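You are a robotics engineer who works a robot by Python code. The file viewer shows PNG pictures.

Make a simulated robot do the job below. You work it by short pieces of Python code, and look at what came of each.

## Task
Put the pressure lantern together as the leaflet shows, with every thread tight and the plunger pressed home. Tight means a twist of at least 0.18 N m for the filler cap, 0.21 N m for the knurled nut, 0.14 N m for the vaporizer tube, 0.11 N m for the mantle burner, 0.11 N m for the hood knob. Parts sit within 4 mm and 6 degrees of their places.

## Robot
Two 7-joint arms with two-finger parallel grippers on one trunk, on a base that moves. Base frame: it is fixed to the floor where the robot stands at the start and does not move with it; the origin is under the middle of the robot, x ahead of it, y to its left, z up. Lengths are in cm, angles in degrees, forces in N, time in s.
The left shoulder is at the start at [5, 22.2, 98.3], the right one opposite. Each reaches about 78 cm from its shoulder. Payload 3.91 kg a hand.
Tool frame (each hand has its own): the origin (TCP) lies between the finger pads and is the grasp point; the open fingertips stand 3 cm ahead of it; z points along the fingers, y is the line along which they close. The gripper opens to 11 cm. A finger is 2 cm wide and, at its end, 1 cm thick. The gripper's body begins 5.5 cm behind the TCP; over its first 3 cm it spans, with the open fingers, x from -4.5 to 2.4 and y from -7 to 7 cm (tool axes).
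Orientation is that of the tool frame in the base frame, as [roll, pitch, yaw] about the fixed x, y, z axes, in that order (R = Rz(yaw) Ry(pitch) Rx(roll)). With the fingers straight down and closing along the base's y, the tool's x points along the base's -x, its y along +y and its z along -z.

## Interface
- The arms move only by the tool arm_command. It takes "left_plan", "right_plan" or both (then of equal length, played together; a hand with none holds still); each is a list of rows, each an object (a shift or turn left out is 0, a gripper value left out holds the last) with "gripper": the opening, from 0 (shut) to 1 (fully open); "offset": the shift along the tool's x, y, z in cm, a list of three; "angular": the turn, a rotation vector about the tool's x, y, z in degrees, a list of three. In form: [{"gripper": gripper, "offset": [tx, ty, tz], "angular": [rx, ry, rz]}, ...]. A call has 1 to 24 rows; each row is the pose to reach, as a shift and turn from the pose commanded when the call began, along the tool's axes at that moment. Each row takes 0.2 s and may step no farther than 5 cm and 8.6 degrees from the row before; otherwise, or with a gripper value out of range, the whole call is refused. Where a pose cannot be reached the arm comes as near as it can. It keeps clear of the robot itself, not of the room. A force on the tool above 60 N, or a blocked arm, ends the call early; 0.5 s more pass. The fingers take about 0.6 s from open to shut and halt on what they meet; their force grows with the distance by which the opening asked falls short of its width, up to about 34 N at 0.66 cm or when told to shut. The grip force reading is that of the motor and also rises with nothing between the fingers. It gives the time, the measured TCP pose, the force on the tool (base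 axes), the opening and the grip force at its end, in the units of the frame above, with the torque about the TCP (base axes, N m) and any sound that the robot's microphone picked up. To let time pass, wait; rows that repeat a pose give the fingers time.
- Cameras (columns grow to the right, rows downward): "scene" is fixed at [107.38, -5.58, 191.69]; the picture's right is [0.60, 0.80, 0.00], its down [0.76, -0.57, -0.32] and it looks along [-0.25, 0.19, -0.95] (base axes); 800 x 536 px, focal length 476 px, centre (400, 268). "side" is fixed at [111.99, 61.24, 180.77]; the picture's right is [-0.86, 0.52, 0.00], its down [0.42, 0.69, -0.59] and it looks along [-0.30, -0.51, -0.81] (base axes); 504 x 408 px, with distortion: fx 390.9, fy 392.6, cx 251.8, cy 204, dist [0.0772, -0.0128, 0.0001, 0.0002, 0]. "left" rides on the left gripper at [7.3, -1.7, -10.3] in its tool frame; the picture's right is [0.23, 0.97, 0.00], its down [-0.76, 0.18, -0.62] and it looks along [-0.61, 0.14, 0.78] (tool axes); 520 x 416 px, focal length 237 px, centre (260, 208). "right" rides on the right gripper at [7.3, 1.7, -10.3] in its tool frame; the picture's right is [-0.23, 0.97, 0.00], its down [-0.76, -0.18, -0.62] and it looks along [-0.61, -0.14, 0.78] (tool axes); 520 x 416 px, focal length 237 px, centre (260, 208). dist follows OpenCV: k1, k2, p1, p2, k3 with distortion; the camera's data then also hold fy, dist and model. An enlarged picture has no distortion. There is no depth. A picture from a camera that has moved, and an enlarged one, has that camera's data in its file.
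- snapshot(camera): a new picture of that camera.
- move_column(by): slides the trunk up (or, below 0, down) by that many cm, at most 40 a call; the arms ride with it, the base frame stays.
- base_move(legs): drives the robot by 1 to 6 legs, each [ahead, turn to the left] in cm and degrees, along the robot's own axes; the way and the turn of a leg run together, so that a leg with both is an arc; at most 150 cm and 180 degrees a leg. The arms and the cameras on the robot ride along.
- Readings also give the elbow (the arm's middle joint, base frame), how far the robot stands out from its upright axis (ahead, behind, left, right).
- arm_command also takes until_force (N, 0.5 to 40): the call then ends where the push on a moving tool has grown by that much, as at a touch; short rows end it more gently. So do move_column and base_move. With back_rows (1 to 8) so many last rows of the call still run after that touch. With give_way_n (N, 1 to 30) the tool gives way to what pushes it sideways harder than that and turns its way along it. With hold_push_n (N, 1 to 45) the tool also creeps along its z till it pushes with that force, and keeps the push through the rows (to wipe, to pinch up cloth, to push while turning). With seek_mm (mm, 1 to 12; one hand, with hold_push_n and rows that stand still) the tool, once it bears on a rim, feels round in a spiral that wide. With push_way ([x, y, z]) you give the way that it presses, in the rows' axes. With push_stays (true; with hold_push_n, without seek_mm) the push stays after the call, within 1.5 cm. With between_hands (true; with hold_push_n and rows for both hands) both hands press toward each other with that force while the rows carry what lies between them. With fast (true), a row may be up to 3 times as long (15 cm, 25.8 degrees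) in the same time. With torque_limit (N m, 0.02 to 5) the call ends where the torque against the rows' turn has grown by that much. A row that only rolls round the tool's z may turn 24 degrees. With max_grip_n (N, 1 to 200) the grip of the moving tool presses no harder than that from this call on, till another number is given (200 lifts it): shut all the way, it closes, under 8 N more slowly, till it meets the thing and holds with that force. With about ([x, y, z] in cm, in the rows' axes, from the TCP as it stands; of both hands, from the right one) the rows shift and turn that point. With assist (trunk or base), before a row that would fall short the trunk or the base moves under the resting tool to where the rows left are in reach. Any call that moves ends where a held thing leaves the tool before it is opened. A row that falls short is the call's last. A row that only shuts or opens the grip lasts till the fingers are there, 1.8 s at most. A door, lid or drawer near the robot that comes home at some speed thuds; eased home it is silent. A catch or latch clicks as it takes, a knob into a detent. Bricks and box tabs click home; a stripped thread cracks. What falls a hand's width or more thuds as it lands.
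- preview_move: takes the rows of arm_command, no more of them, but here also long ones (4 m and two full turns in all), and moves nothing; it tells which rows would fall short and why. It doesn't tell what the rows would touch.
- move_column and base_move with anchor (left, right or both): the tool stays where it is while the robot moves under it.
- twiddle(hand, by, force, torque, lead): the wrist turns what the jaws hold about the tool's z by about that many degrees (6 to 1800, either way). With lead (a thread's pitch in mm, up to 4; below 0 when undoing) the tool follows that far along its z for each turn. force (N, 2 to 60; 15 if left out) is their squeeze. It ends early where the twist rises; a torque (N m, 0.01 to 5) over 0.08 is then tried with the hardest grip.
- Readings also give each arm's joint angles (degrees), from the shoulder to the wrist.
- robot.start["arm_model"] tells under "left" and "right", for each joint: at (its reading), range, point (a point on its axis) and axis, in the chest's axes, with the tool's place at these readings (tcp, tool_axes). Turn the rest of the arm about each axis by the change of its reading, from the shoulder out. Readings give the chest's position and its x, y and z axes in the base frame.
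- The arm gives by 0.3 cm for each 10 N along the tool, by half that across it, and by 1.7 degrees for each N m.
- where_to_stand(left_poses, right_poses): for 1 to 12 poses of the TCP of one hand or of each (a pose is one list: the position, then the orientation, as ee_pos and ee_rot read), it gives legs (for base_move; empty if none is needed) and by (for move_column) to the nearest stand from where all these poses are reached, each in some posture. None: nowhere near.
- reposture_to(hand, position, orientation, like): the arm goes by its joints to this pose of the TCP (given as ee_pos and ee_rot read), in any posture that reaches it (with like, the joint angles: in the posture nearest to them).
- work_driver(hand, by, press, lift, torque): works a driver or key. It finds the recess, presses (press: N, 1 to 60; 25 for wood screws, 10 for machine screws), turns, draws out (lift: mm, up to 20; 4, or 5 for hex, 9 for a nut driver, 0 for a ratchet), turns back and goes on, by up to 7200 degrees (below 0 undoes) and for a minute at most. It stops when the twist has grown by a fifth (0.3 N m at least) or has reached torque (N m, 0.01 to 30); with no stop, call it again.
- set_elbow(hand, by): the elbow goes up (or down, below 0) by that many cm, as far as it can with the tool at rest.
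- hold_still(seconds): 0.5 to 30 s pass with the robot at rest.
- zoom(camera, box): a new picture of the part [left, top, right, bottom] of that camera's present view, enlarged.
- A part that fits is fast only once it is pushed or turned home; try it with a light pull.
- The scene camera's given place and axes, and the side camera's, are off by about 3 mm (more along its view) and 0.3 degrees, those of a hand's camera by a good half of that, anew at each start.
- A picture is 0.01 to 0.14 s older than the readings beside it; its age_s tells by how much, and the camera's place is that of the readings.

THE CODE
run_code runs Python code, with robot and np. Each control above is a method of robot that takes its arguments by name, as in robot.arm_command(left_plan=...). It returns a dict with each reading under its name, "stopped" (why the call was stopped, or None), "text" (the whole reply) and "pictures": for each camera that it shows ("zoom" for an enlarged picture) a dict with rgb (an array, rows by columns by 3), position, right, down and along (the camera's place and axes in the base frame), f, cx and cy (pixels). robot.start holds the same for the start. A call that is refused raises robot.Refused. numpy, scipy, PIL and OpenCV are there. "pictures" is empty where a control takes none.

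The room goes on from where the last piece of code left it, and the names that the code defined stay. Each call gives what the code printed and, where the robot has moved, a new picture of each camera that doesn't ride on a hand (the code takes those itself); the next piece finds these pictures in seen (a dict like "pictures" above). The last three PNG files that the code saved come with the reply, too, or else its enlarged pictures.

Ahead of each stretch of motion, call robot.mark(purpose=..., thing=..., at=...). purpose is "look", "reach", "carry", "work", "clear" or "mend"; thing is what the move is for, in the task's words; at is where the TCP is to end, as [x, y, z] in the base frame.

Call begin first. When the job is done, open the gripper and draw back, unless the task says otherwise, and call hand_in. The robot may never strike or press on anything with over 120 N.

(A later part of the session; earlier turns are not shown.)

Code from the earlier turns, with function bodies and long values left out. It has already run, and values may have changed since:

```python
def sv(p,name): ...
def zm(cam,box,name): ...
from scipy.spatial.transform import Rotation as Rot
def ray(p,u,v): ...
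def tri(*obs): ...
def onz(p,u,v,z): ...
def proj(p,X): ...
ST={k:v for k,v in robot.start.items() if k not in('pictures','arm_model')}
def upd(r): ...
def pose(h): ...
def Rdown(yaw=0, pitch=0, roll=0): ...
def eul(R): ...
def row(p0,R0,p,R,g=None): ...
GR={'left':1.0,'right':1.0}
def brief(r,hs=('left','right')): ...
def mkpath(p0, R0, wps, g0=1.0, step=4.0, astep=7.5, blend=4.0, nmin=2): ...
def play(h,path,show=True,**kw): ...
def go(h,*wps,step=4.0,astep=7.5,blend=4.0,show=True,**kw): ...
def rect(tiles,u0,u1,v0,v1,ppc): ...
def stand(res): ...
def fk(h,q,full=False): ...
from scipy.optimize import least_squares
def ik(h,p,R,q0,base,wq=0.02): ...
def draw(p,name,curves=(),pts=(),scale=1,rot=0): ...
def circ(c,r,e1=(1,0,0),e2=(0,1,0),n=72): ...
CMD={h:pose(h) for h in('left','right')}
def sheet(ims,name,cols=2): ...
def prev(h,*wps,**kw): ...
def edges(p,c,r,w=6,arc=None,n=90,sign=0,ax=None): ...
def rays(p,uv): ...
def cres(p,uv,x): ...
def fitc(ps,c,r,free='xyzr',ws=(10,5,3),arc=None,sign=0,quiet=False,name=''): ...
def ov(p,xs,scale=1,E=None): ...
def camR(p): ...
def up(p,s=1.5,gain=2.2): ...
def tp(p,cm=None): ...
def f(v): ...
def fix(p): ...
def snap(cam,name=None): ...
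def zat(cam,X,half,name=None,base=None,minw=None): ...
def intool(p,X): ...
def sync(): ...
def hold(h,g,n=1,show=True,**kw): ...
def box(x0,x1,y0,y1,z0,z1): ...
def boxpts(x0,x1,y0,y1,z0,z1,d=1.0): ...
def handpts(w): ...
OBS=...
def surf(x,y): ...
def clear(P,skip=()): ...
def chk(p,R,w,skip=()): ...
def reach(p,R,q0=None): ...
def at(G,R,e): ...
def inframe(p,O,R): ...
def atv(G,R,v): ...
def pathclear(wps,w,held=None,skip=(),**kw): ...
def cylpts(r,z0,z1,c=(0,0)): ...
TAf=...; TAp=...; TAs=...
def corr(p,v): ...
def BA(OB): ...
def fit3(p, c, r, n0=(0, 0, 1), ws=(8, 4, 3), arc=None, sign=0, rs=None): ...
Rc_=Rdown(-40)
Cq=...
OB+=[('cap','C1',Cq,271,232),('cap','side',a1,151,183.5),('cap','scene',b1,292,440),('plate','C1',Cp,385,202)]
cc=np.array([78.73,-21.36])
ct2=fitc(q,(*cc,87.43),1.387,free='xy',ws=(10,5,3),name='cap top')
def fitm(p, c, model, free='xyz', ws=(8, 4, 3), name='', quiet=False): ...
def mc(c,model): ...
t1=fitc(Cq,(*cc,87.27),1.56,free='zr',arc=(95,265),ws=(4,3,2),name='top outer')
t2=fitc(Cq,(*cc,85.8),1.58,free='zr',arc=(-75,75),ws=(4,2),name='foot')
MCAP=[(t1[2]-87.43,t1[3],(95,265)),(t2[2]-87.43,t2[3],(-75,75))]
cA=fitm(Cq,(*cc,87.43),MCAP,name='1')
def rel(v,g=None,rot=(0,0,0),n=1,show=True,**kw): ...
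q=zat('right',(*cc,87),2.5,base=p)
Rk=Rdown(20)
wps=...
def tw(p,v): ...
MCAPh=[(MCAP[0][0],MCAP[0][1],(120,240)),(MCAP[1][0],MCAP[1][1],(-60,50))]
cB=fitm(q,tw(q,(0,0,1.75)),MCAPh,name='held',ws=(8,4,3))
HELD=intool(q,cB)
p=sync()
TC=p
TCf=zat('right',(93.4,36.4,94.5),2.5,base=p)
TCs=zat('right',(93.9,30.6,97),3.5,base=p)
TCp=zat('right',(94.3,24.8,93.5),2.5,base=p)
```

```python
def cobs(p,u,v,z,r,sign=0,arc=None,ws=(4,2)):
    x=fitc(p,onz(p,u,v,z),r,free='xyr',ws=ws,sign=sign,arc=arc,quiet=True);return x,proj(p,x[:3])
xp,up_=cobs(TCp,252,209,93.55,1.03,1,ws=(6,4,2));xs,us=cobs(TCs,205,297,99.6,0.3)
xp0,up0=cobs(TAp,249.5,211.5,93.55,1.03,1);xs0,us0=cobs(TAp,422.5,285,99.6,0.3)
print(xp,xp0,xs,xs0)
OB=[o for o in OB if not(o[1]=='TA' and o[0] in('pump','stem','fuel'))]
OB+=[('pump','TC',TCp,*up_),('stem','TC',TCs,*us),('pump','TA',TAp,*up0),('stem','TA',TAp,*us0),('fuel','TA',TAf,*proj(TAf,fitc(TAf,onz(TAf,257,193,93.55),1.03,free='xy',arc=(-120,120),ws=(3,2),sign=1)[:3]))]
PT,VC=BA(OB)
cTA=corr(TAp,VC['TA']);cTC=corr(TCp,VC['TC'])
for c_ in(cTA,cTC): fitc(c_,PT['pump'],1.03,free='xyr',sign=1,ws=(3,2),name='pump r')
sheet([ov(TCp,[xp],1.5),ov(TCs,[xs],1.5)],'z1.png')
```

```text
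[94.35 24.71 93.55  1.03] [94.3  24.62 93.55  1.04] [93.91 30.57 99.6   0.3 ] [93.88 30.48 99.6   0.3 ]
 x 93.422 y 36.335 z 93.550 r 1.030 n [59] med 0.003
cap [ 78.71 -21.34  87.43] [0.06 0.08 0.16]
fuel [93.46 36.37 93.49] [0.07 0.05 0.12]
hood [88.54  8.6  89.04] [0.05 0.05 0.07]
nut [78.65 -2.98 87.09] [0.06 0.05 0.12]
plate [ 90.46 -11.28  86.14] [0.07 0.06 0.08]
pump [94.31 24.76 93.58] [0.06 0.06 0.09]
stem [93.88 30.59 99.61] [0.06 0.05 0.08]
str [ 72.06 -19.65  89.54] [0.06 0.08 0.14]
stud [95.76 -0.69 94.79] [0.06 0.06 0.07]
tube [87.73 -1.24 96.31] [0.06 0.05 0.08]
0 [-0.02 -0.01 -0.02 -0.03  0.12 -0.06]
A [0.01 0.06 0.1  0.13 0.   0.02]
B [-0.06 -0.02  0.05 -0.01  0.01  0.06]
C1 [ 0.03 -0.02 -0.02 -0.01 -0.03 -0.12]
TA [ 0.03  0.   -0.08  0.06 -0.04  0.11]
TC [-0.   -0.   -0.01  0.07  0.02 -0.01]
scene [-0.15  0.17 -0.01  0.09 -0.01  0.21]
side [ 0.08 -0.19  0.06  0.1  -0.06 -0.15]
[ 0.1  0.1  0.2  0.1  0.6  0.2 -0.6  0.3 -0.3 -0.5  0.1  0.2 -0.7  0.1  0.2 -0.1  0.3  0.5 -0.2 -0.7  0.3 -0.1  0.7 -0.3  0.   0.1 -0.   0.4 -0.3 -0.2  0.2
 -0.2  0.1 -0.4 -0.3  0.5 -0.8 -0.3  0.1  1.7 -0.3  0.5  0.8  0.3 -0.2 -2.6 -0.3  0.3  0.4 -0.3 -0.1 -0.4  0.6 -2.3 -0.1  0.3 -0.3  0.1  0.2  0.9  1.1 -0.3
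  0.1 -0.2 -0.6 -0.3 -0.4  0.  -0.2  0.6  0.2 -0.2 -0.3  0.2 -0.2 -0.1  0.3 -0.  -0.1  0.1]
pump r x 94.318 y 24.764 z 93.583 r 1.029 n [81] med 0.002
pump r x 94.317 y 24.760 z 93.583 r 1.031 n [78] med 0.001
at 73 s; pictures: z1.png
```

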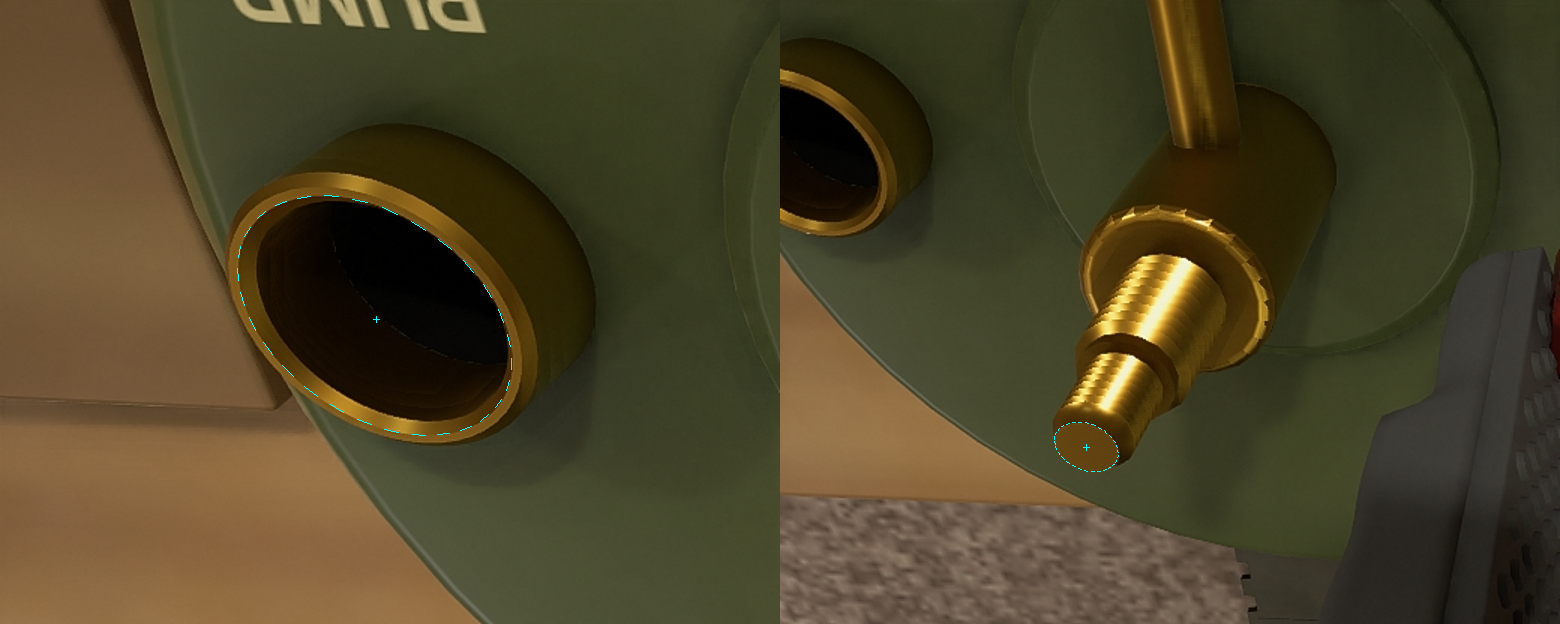

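```python
AX=PT['stem'][:2].copy();PU=PT['pump'][:2].copy();FU=2*AX-PU
cTCs=corr(TCs,VC['TC']);cTAs=corr(TAs,VC['TA']);cTCf=corr(TCf,VC['TC']);cTAf=corr(TAf,VC['TA'])
def zr(p,xy,u,v,r,arc,ws=(5,3,2),sign=0,name='',near=True):
    # guess z from one picked edge pixel of a circle of radius r round xy
    zs=np.arange(84,125,.02);o,d=ray(p,u,v);X=o+d*((zs-o[2])/d[2])[:,None];e=np.hypot(X[:,0]-xy[0],X[:,1]-xy[1])-r
    k=np.where(np.diff(np.sign(e))!=0)[0];k=(k[-1] if near else k[0]) if len(k) else np.argmin(abs(e))
    return fitc(p,(*xy,zs[k]),r,free='zr',arc=arc,ws=ws,sign=sign,name=name)
nf=zr(cTC,PU,340,110,1.2,(-80,80),name='neck foot')
nt=zr(cTC,PU,175,245,1.17,(100,260),name='neck top outer',near=False)
sf=zr(cTCs,AX,330,60,1.0,(-10,80),name='stem foot')
ss=zr(cTCs,AX,240,243,1.0,(100,160),name='stem shoulder',near=False)
bo=fitc([cTCs,cTAs],(*AX,92.8),3.05,free='zr',arc={0:(70,170),1:(-150,-30)},ws=(8,5,3),name='boss top')
sheet([ov(cTC,[nf,nt],1.5),ov(cTCs,[sf,ss,bo,[*AX,97.2,.6],[*AX,98.45,.6],[*AX,98.6,.4],[*AX,99.45,.4]],1.5),ov(cTCf,[[*FU,nf[2],nf[3]],[*FU,nt[2],nt[3]]],1.5),ov(cTAs,[sf,ss,bo,[*AX,97.2,.6],[*AX,98.45,.6],[*AX,98.6,.4],[*AX,99.45,.4]],1.5)],'z1.png')
```

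```text
neck foot x 94.315 y 24.763 z 92.386 r 1.184 n [40] med 0.002
neck top outer x 94.315 y 24.763 z 93.506 r 1.170 n [40] med 0.004
stem foot x 93.883 y 30.585 z 93.002 r 1.061 n [17] med 0.004
stem shoulder x 93.883 y 30.585 z 96.727 r 0.989 n [14] med 0.004
boss top x 93.883 y 30.585 z 92.957 r 3.008 n [20, 20] med 0.012
at 73 s; pictures: z1.png
```

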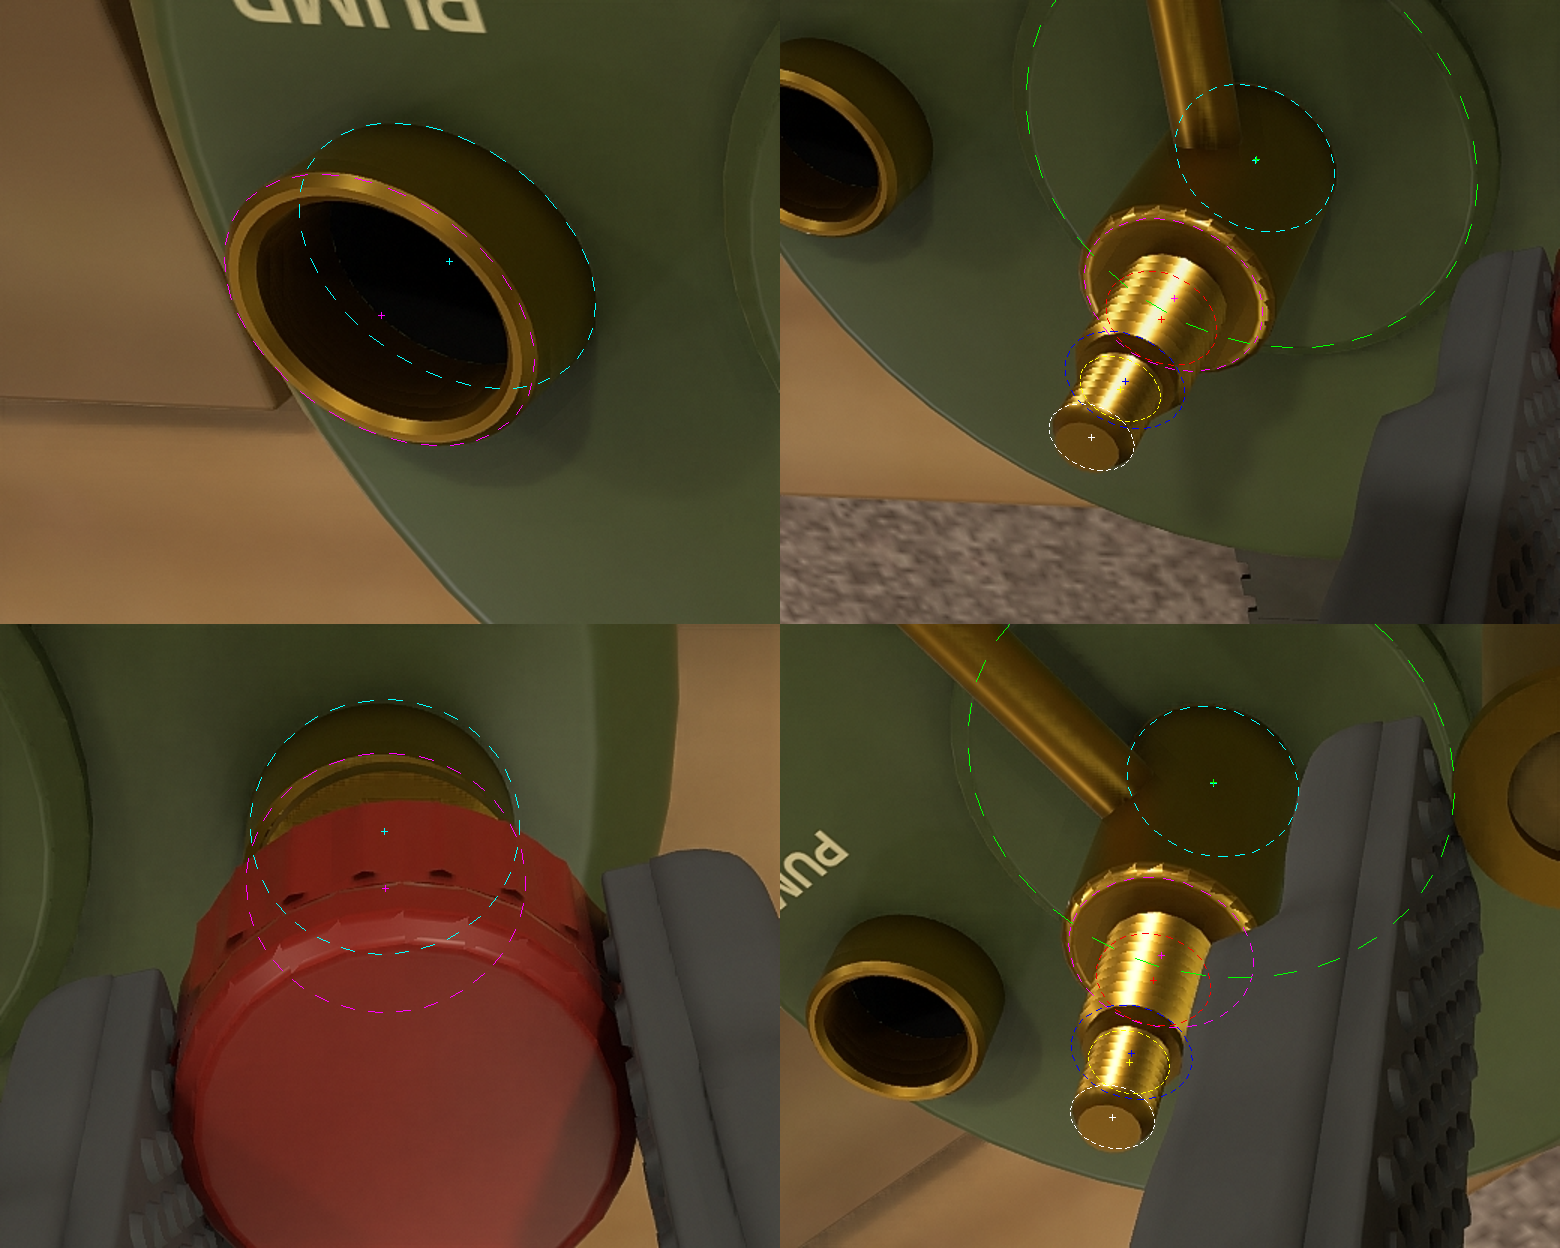

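```python
MNECK=[(0,1.184,(-65,65))]
nk=fitm(TCf,(*FU,92.39),MNECK,free='xy',ws=(6,3,2),name='neck')
cH=fitm(TCf,tw(TCf,HELD),[(MCAP[1][0],MCAP[1][1],(-60,50))],free='xy',ws=(5,3),name='held')
d=nk[:2]-cH[:2];print(d)
CMD['right']=(TC['tcp'],TC['Rt']);p0=TC['tcp']
r=go('right',((*(p0[:2]+d),97.65),Rk),step=1.5)
p=sync();q=zat('right',(*FU,94),2.5,base=p)
nk=fitm(q,(*FU,92.39),MNECK,free='xy',ws=(10,5,2),name='neck');cH=fitm(q,tw(q,HELD),[(MCAP[1][0],MCAP[1][1],(-60,50))],free='xy',ws=(5,3),name='held')
qp=zat('right',(*PU,93.5),2,base=p);qs=zat('right',(*AX,99),2,base=p)
xp=fitc(qp,(*PU,93.58),1.03,free='xyz',sign=1,ws=(14,8,4,2),name='pump');xs=fitc(qs,(*AX,xp[2]+6.03),0.297,free='xy',ws=(20,10,4,2),name='stem');print(2*xs[:2]-xp[:2])
sheet([ov(q,mc(nk,MNECK)+mc(cH,MCAP),1.5),ov(qp,[xp],1.5),ov(qs,[xs],1.5)],'z1.png')
```

```text
neck at 93.494 36.352 92.390 tool [-0.25 -0.22  7.2 ] n [32] med 0.001
held at 93.098 36.446 97.873 tool [ 0.09 -0.01  1.72] n [27] med 0.003
[ 0.4  -0.09]
t=74.1 stop=None
 right p=[93.48, 36.5, 97.62] r=[-179.9, 0.0, -159.8] F=[-0.2, 0.3, -0.2] T=[0.01, -0.01, 0.01] w=2.95 gf=26.6 q=[-66.4, 139.3, 16.7, 53.7, -35.6, 62.2, -157.9]
 right joints allow a turn about the tool's z of: [330.0, -10.0] | stops so far: 1
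neck at 93.564 36.401 92.390 tool [ 0.15 -0.04  5.3 ] n [32] med 0.001
held at 93.602 36.456 95.976 tool [ 0.09 -0.01  1.72] n [27] med 0.003
pump x 95.067 y 23.911 z 92.382 r 1.030 n [90] med 0.002
stem x 93.996 y 30.548 z 98.412 r 0.297 n [90] med 0.008
[92.92 37.19]
at 74 s; pictures: scene, side, z1.png
```

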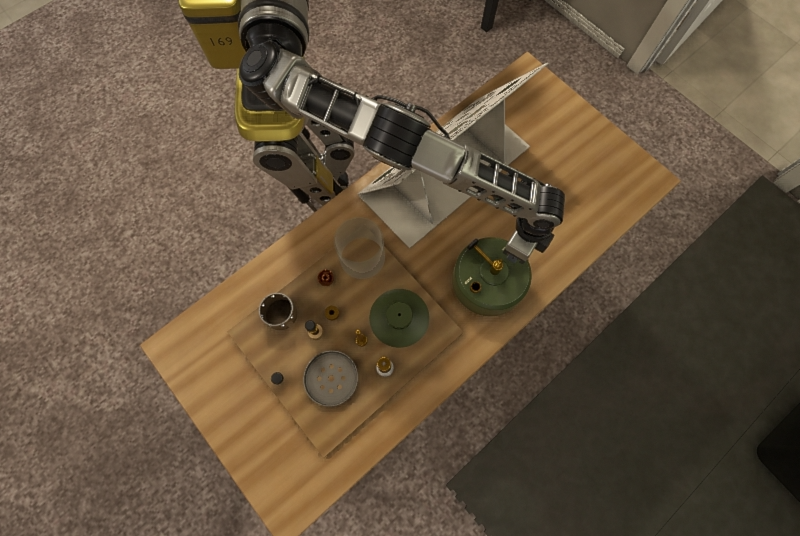

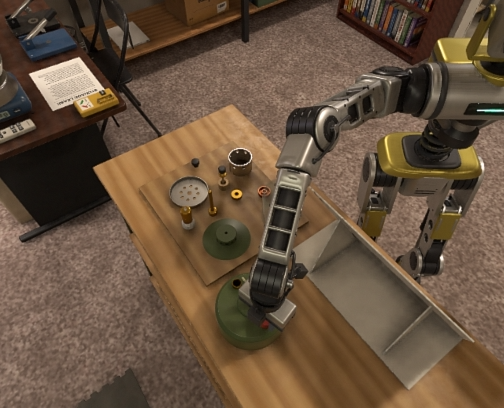

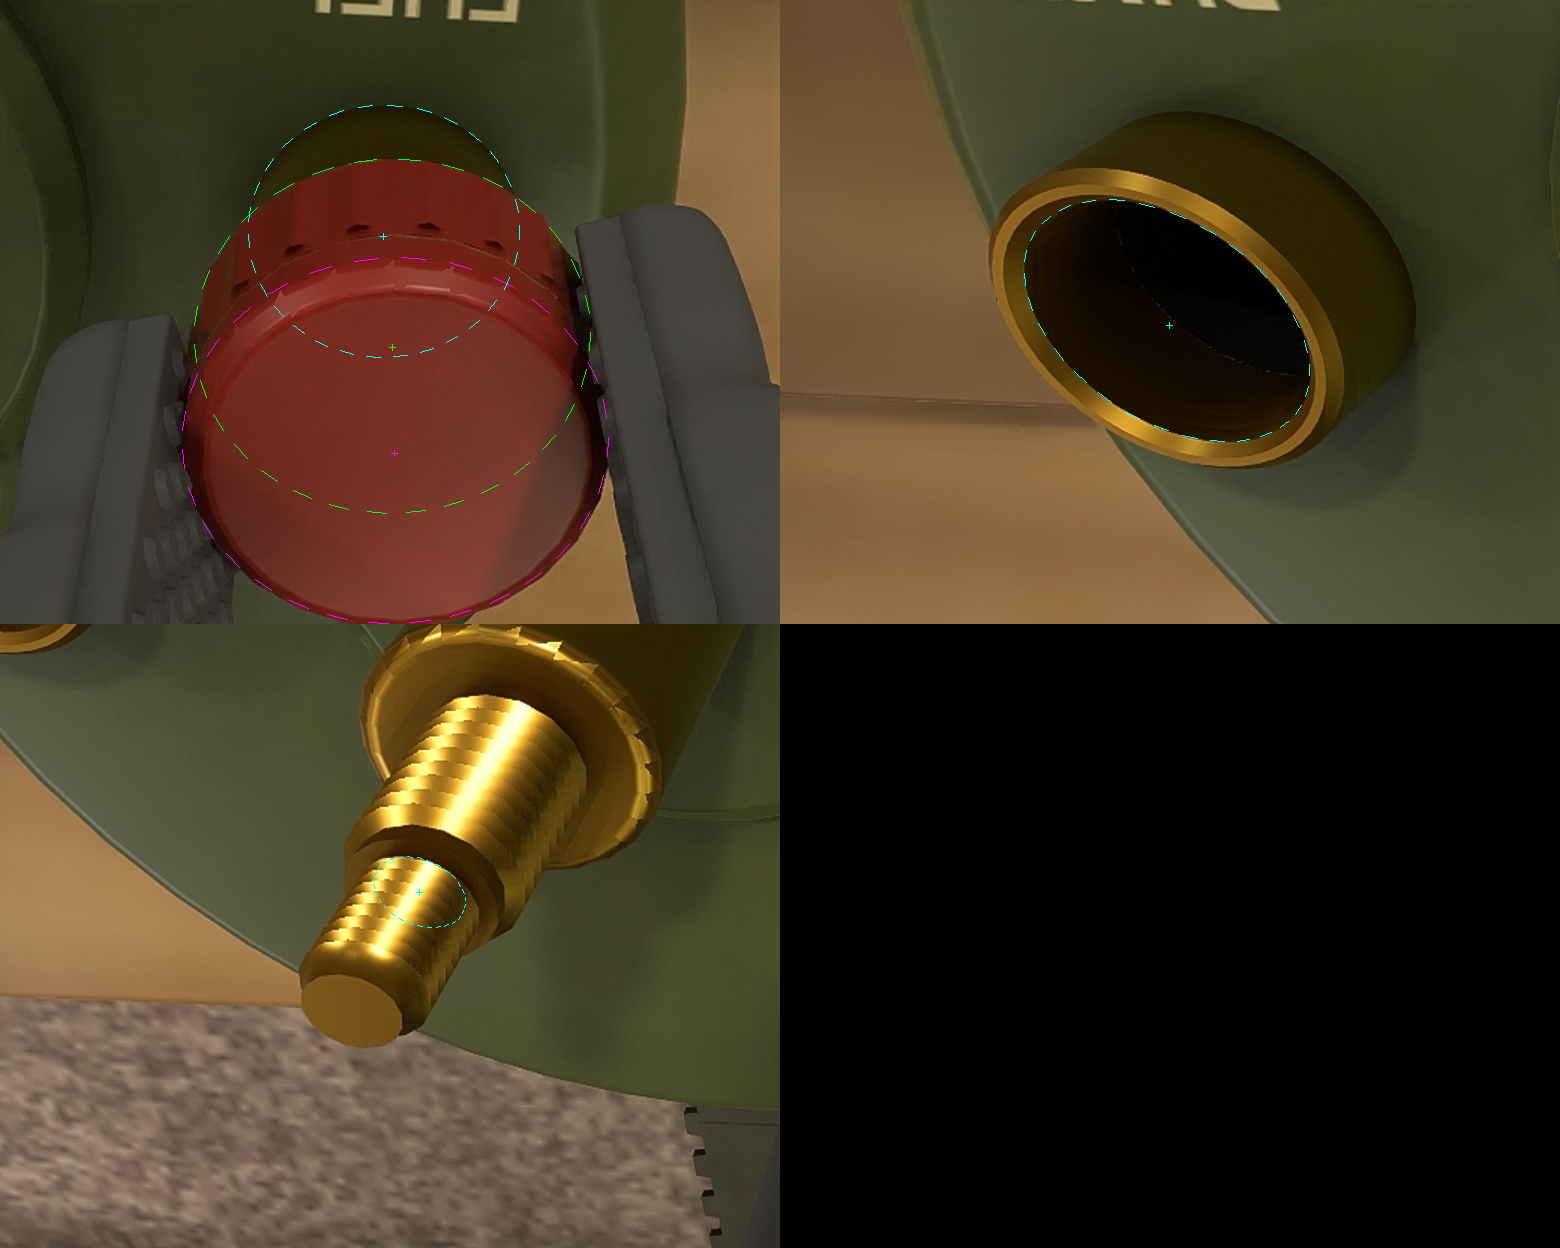

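```python
r=rel([0.05,-0.03,2.0],n=6,until_force=5)
p=sync();q=zat('right',(*FU,94),2.5,base=p);print(p['tcp'])
cH=fitm(q,tw(q,HELD),MCAPh,ws=(5,3),name='held')
sheet([ov(q,mc((*FU,92.39),MNECK)+mc(cH,MCAP),1.5)],'z1.png',1)
```

```text
t=75.2 stop=None
 right p=[93.54, 36.37, 96.25] r=[-180.0, 0.1, -159.8] F=[-0.1, 0.5, -0.9] T=[0.0, -0.05, 0.02] w=2.95 gf=26.6 q=[-66.6, 146.2, 1.6, 53.8, -17.0, 57.1, -165.7]
 right hand out of reach, approached as far as the arm can: row 5 (row 5: joint 1, 2 at its end (1 is at the shoulder); short by 0.4 cm and 0.0 degrees) | right joints allow a turn about the tool's z of: [330.0, -10.0] | stops so far: 1
[93.64 36.52 96.37]
held at 93.525 36.489 94.733 tool [0.12 0.01 1.63] n [30, 27] med 0.004
at 75 s; pictures: scene, side, z1.png
```

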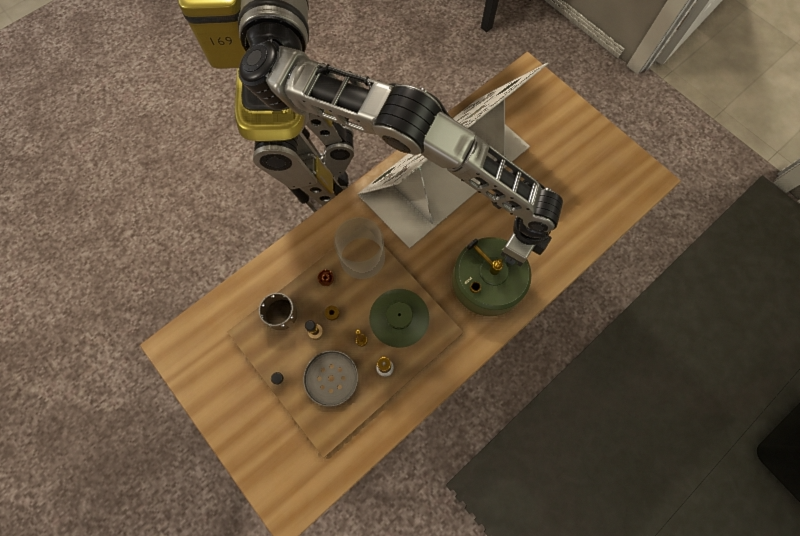

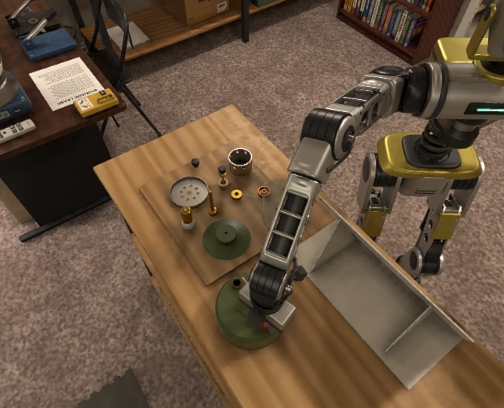

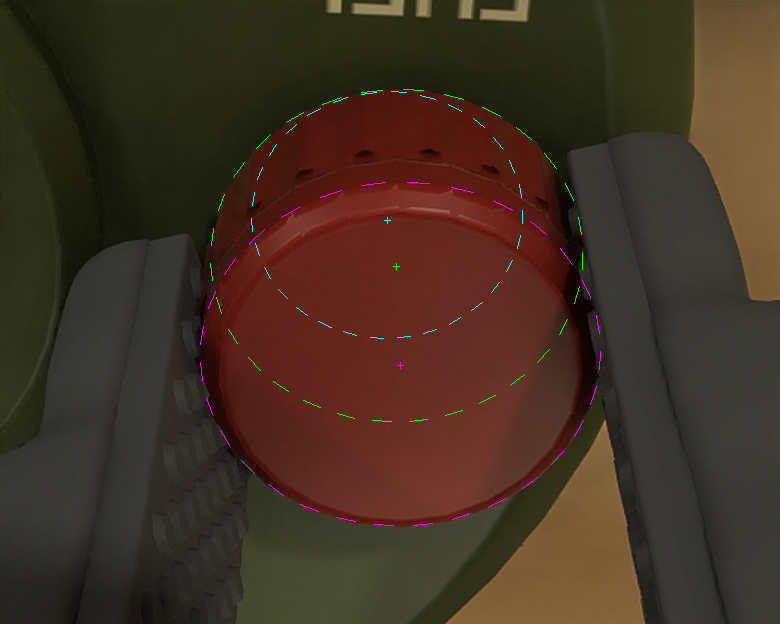

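```python
robot.mark(purpose='carry',thing='filler cap onto the FUEL neck',at=[93.5,36.4,95.9])
r=upd(robot.move_column(by=-2.5,anchor='right',until_force=10));brief(r,('right',));print(ST['chest position'])
p=sync();q=zat('right',(*FU,94),2.5,base=p);print(p['tcp'])
cH=fitm(q,tw(q,HELD),MCAPh,ws=(5,3),name='held')
qp=zat('right',(*PU,93.5),2,base=p);qs=zat('right',(*AX,99.6),2,base=p)
sheet([ov(q,mc((*FU,92.39),MNECK)+mc(cH,MCAP)),ov(qp,[[*PU,93.58,1.03]]),ov(qs,[[*AX,99.61,.297]])],'z1.png',3)
```

```text
t=77.4 stop=None
 right p=[93.53, 36.35, 96.25] r=[-180.0, 0.1, -159.8] F=[-0.4, 3.7, -0.1] T=[0.04, -0.03, 0.04] w=2.95 gf=26.5 q=[-62.9, 146.6, 0.2, 55.0, -17.2, 59.2, -165.5]
 stops so far: 1
[24.28, 20.4, 118.96]
[93.62 36.51 96.37]
held at 93.506 36.479 94.731 tool [0.12 0.01 1.64] n [30, 27] med 0.004
at 77 s; pictures: scene, side, z1.png
```

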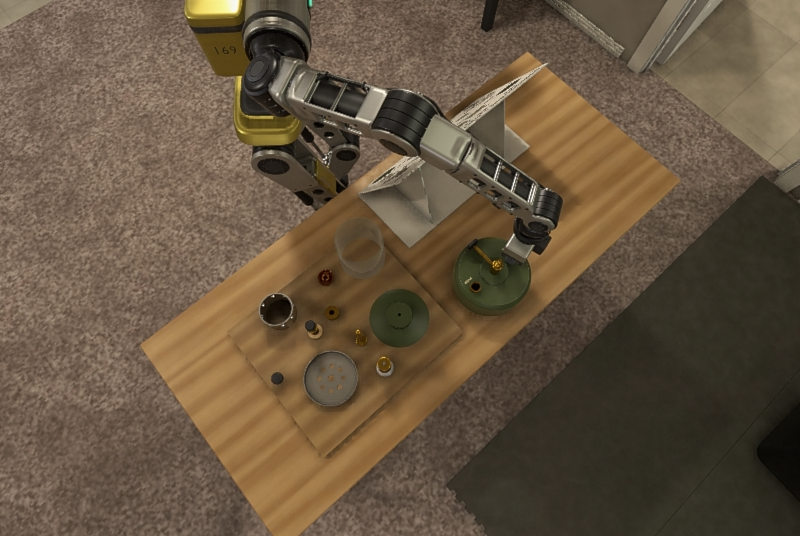

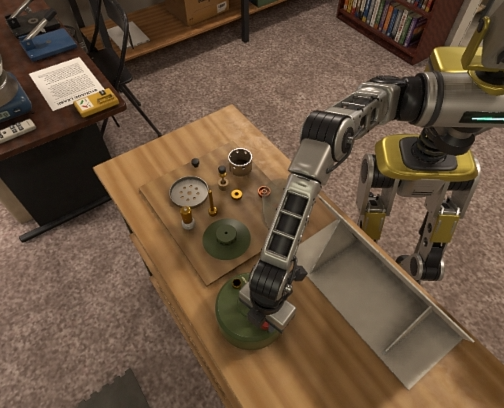

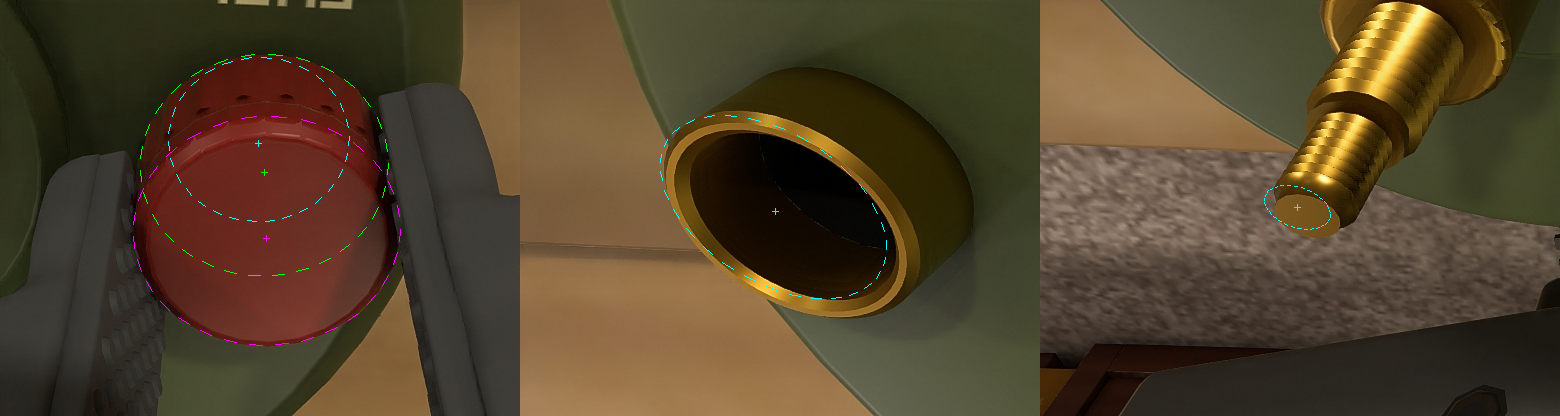

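```python
def relw(dw,**kw):
    R=Rot.from_euler('xyz',ST['right_ee_rot'],degrees=True);return rel(R.inv().apply(dw),**kw)
relw([0,0.06,0],show=True)
r=rel([0,0,0.8],n=4,until_force=6)
p=sync();print(p['tcp'])
```

```text
t=77.8 stop=None
 right p=[93.53, 36.36, 96.25] r=[-180.0, 0.1, -159.8] F=[-0.2, 1.1, 0.4] T=[0.06, -0.06, 0.05] w=2.95 gf=27.2 q=[-63.0, 146.6, 0.3, 54.9, -17.2, 59.3, -165.5]
 right joints allow a turn about the tool's z of: [330.0, -10.0] | stops so far: 1
t=78.9 stop=stopped in row 3 (right hand): the force on the tool changed by as much as was asked; the commanded pose now lies on the row's line, as far along as the tool got
 right p=[93.53, 36.36, 96.25] r=[-179.9, 0.0, -159.8] F=[0.1, -0.3, 0.2] T=[0.03, -0.04, 0.01] w=2.95 gf=26.5 q=[-63.2, 145.6, 2.4, 54.6, -19.8, 59.8, -164.4]
 right joints allow a turn about the tool's z of: [330.0, -10.0] | stops so far: 1 | stopped in row 3 (right hand): the force on the tool changed by as much as was asked; the commanded pose now lies on the row's line, as far along as the tool got
[93.63 36.51 96.37]
at 79 s; pictures: scene, side
```

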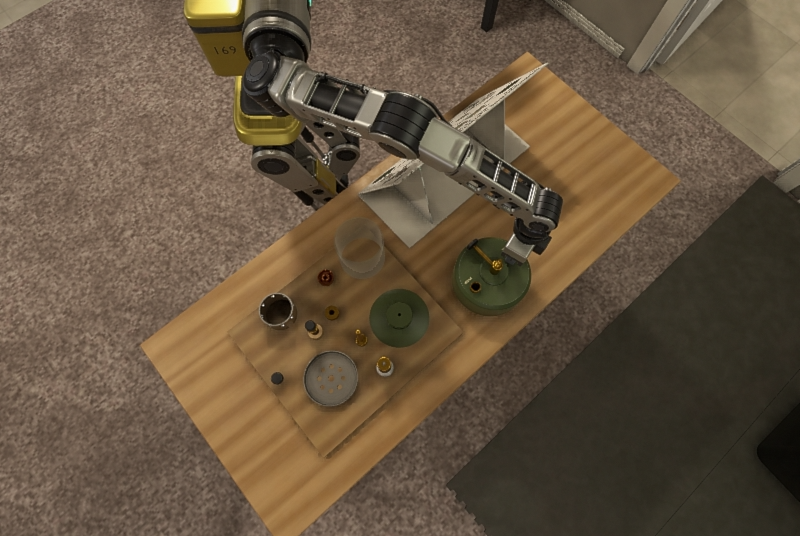

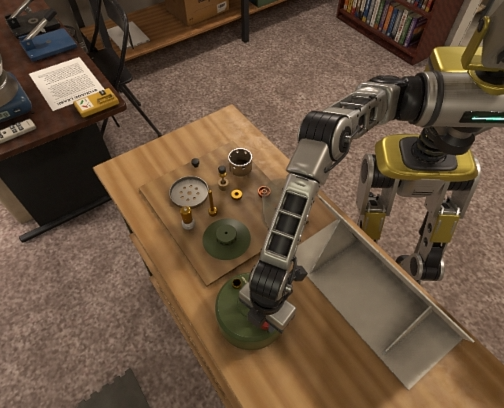

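```python
def turn(deg,per=15,push=6,tl=0.2,about=None,**kw):
    n=int(np.ceil(abs(deg)/per));rows=[{'angular':[0,0,deg*(k+1)/n]} for k in range(n)]
    a={} if about is None else {'about':[float(v) for v in about]}
    if push: a['hold_push_n']=push
    if tl: a['torque_limit']=tl
    r=upd(robot.arm_command(right_plan=rows,**a,**kw));brief(r,('right',));return r
def tank(p=None,name='z1.png'):
    p=p or snap('right');return p
robot.mark(purpose='work',thing='filler cap',at=[93.5,36.4,96.0])
try:
    r=turn(120,about=[0.1,0,0])
except robot.Refused as e:
    print('refused',e)
p=sync();print(p['tcp']);sv(p,'r.png')
```

```text
t=81.0 stop=None
 right p=[93.28, 36.22, 96.23] r=[-179.9, 0.1, 79.9] F=[-1.7, -2.7, 3.8] T=[-0.01, -0.02, 0.03] w=2.95 gf=26.7 q=[-63.0, 147.8, -2.5, 55.2, -13.7, 58.8, -47.0]
 right joints allow a turn about the tool's z of: [210.0, -140.0] | stops so far: 1
[93.37 36.14 96.29]
at 81 s; pictures: scene, side, r.png
```

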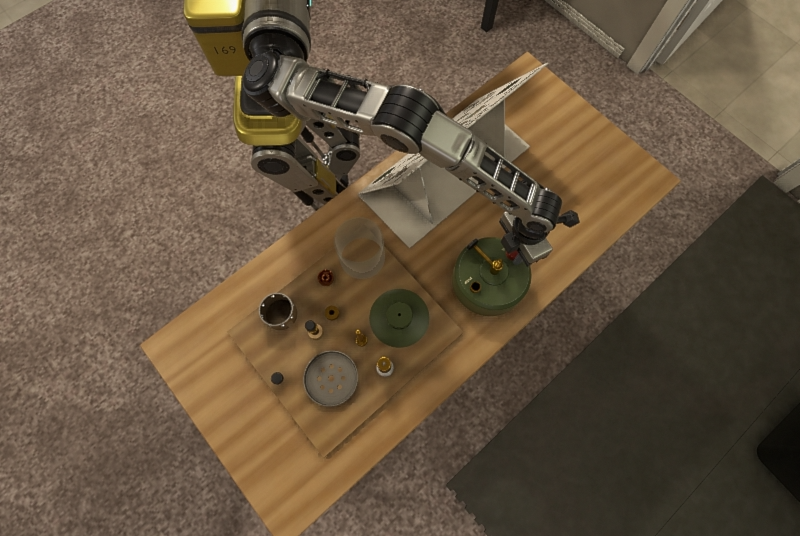

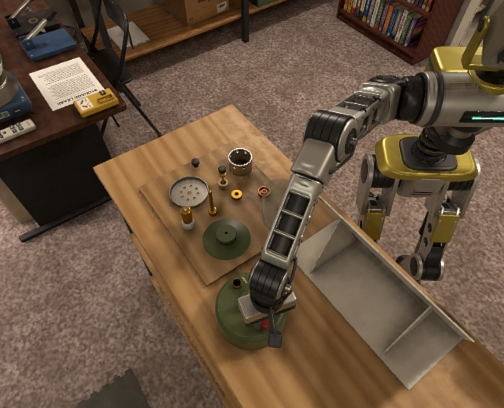

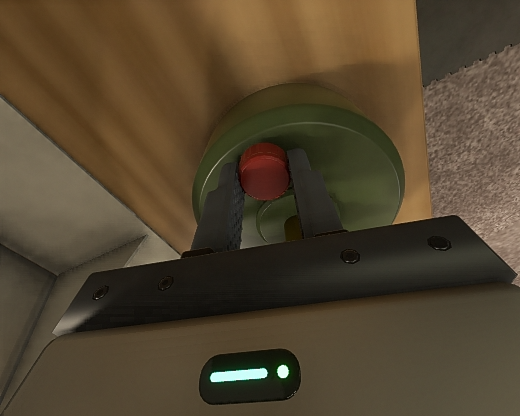

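```python
r=turn(175,per=18,about=[0.08,0,0])
p=sync();print(p['tcp']);sv(p,'r.png')
```

```text
t=83.4 stop=None
 right p=[93.45, 36.59, 96.19] r=[-179.9, 0.1, -94.9] F=[-1.0, -0.4, 5.1] T=[-0.03, 0.06, 0.0] w=2.95 gf=26.9 q=[-63.6, 147.9, -1.9, 54.4, -13.9, 58.9, 128.2]
 right joints allow a turn about the tool's z of: [40.0, -310.0] | stops so far: 1
[93.43 36.62 96.31]
at 83 s; pictures: scene, side, r.png
```

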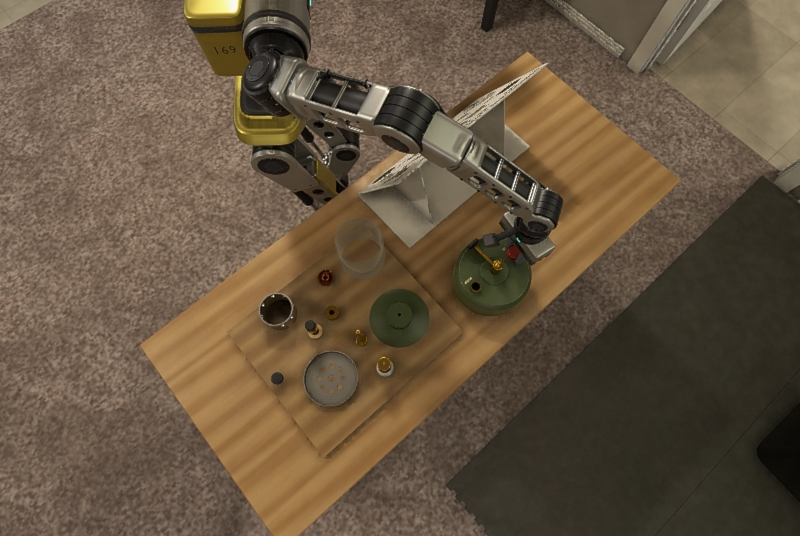

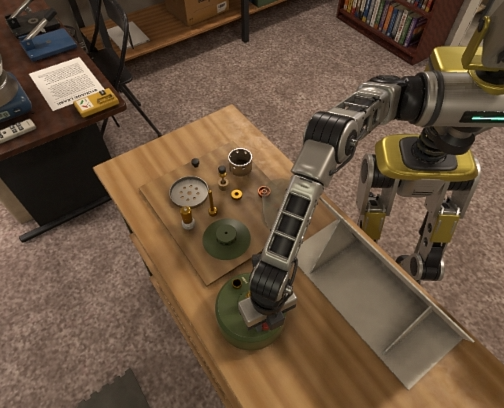

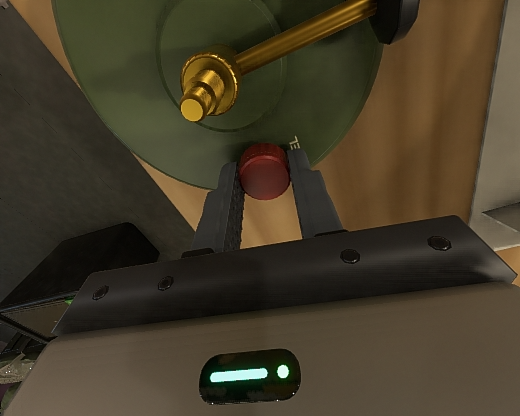

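```python
def tankfit(p,zs,c0=None,top=True,name='tank'):
    pass
qs=zat('right',(*AX,99.6),1.5,base=p);qb=zat('right',(*AX,93),4,base=p);q=zat('right',(*FU,94),2.5,base=p)
cH=fitm(q,tw(q,HELD),MCAPh,ws=(5,3),name='held')
xs=fitc(qs,onz(p,193,110,99.6),0.297,free='xyz',ws=(8,4,2),name='stem top');print(intool(qs,xs))
xb=fitc(qb,(*xs[:2],92.96),3.008,free='xyz',ws=(8,4,2),name='boss');print(intool(qb,xb))
sheet([ov(qs,[xs],1.5),ov(qb,[xb],1.5),ov(q,mc(cH,MCAP),1.5)],'z1.png')
```

```text
held at 93.420 36.498 94.660 tool [ 0.12 -0.    1.65] n [30, 27] med 0.003
stem top x 93.810 y 30.676 z 99.731 r 0.297 n [90] med 0.001
[ 5.88 -0.89 -3.43]
boss x 93.839 y 30.714 z 92.902 r 3.008 n [65] med 0.007
[ 5.85 -0.91  3.4 ]
at 83 s; pictures: z1.png
```

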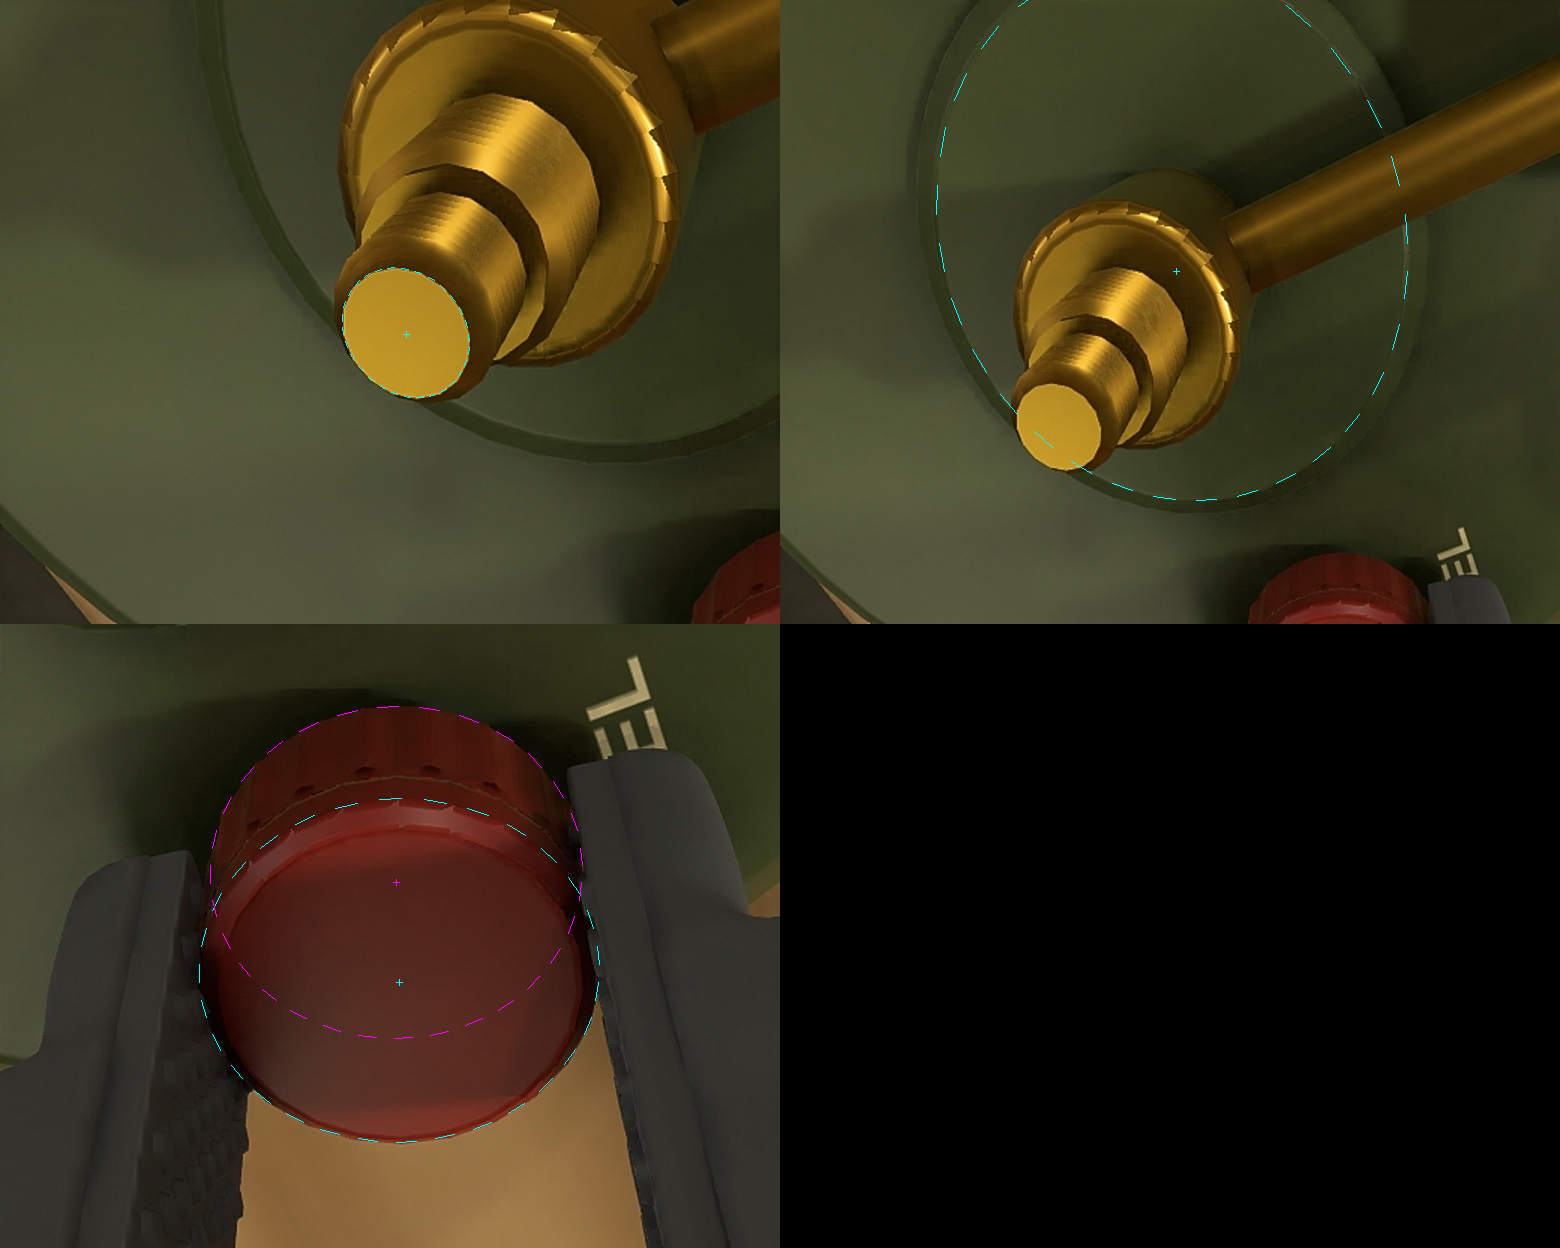

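```python
def windback(deg,wopen,shift=(0,0,0),per=23):
    n=int(np.ceil(deg/per));g=wopen/11
    rows=[{'gripper':g}]+[{'gripper':g,'angular':[0,0,-deg*(k+1)/n],'offset':[float(v) for v in shift]} for k in range(n)]
    r=upd(robot.arm_command(right_plan=rows));GR['right']=g;brief(r,('right',));return r
try:
    windback(280,3.9,shift=(0.1,0,-0.15))
except robot.Refused as e:
    print('refused',e)
p=sync();q=zat('right',(*FU,94),2.5,base=p);print(p['tcp'])
cH=fitm(q,tw(q,(0,0,1.7)),MCAP,ws=(10,5,3),name='cap')
qs=zat('right',(*AX,99.6),1.5,base=p)
sheet([ov(q,mc(cH,MCAP),1.5),ov(qs,[[*AX,99.61,.297]],1.5)],'z1.png')
```

```text
t=87.3 stop=None
 right p=[93.5, 36.37, 96.01] r=[179.9, 0.1, -174.9] F=[0.4, 0.4, 1.6] T=[0.01, 0.0, -0.03] w=3.85 gf=0.0 q=[-66.6, 134.8, 26.1, 55.0, -46.1, 65.4, -138.8]
 right joints allow a turn about the tool's z of: [320.0, -30.0] | stops so far: 1
[93.58 36.42 96.1 ]
cap at 93.528 36.492 94.555 tool [0.05 0.07 1.54] n [42, 37] med 0.004
at 87 s; pictures: scene, side, z1.png
```

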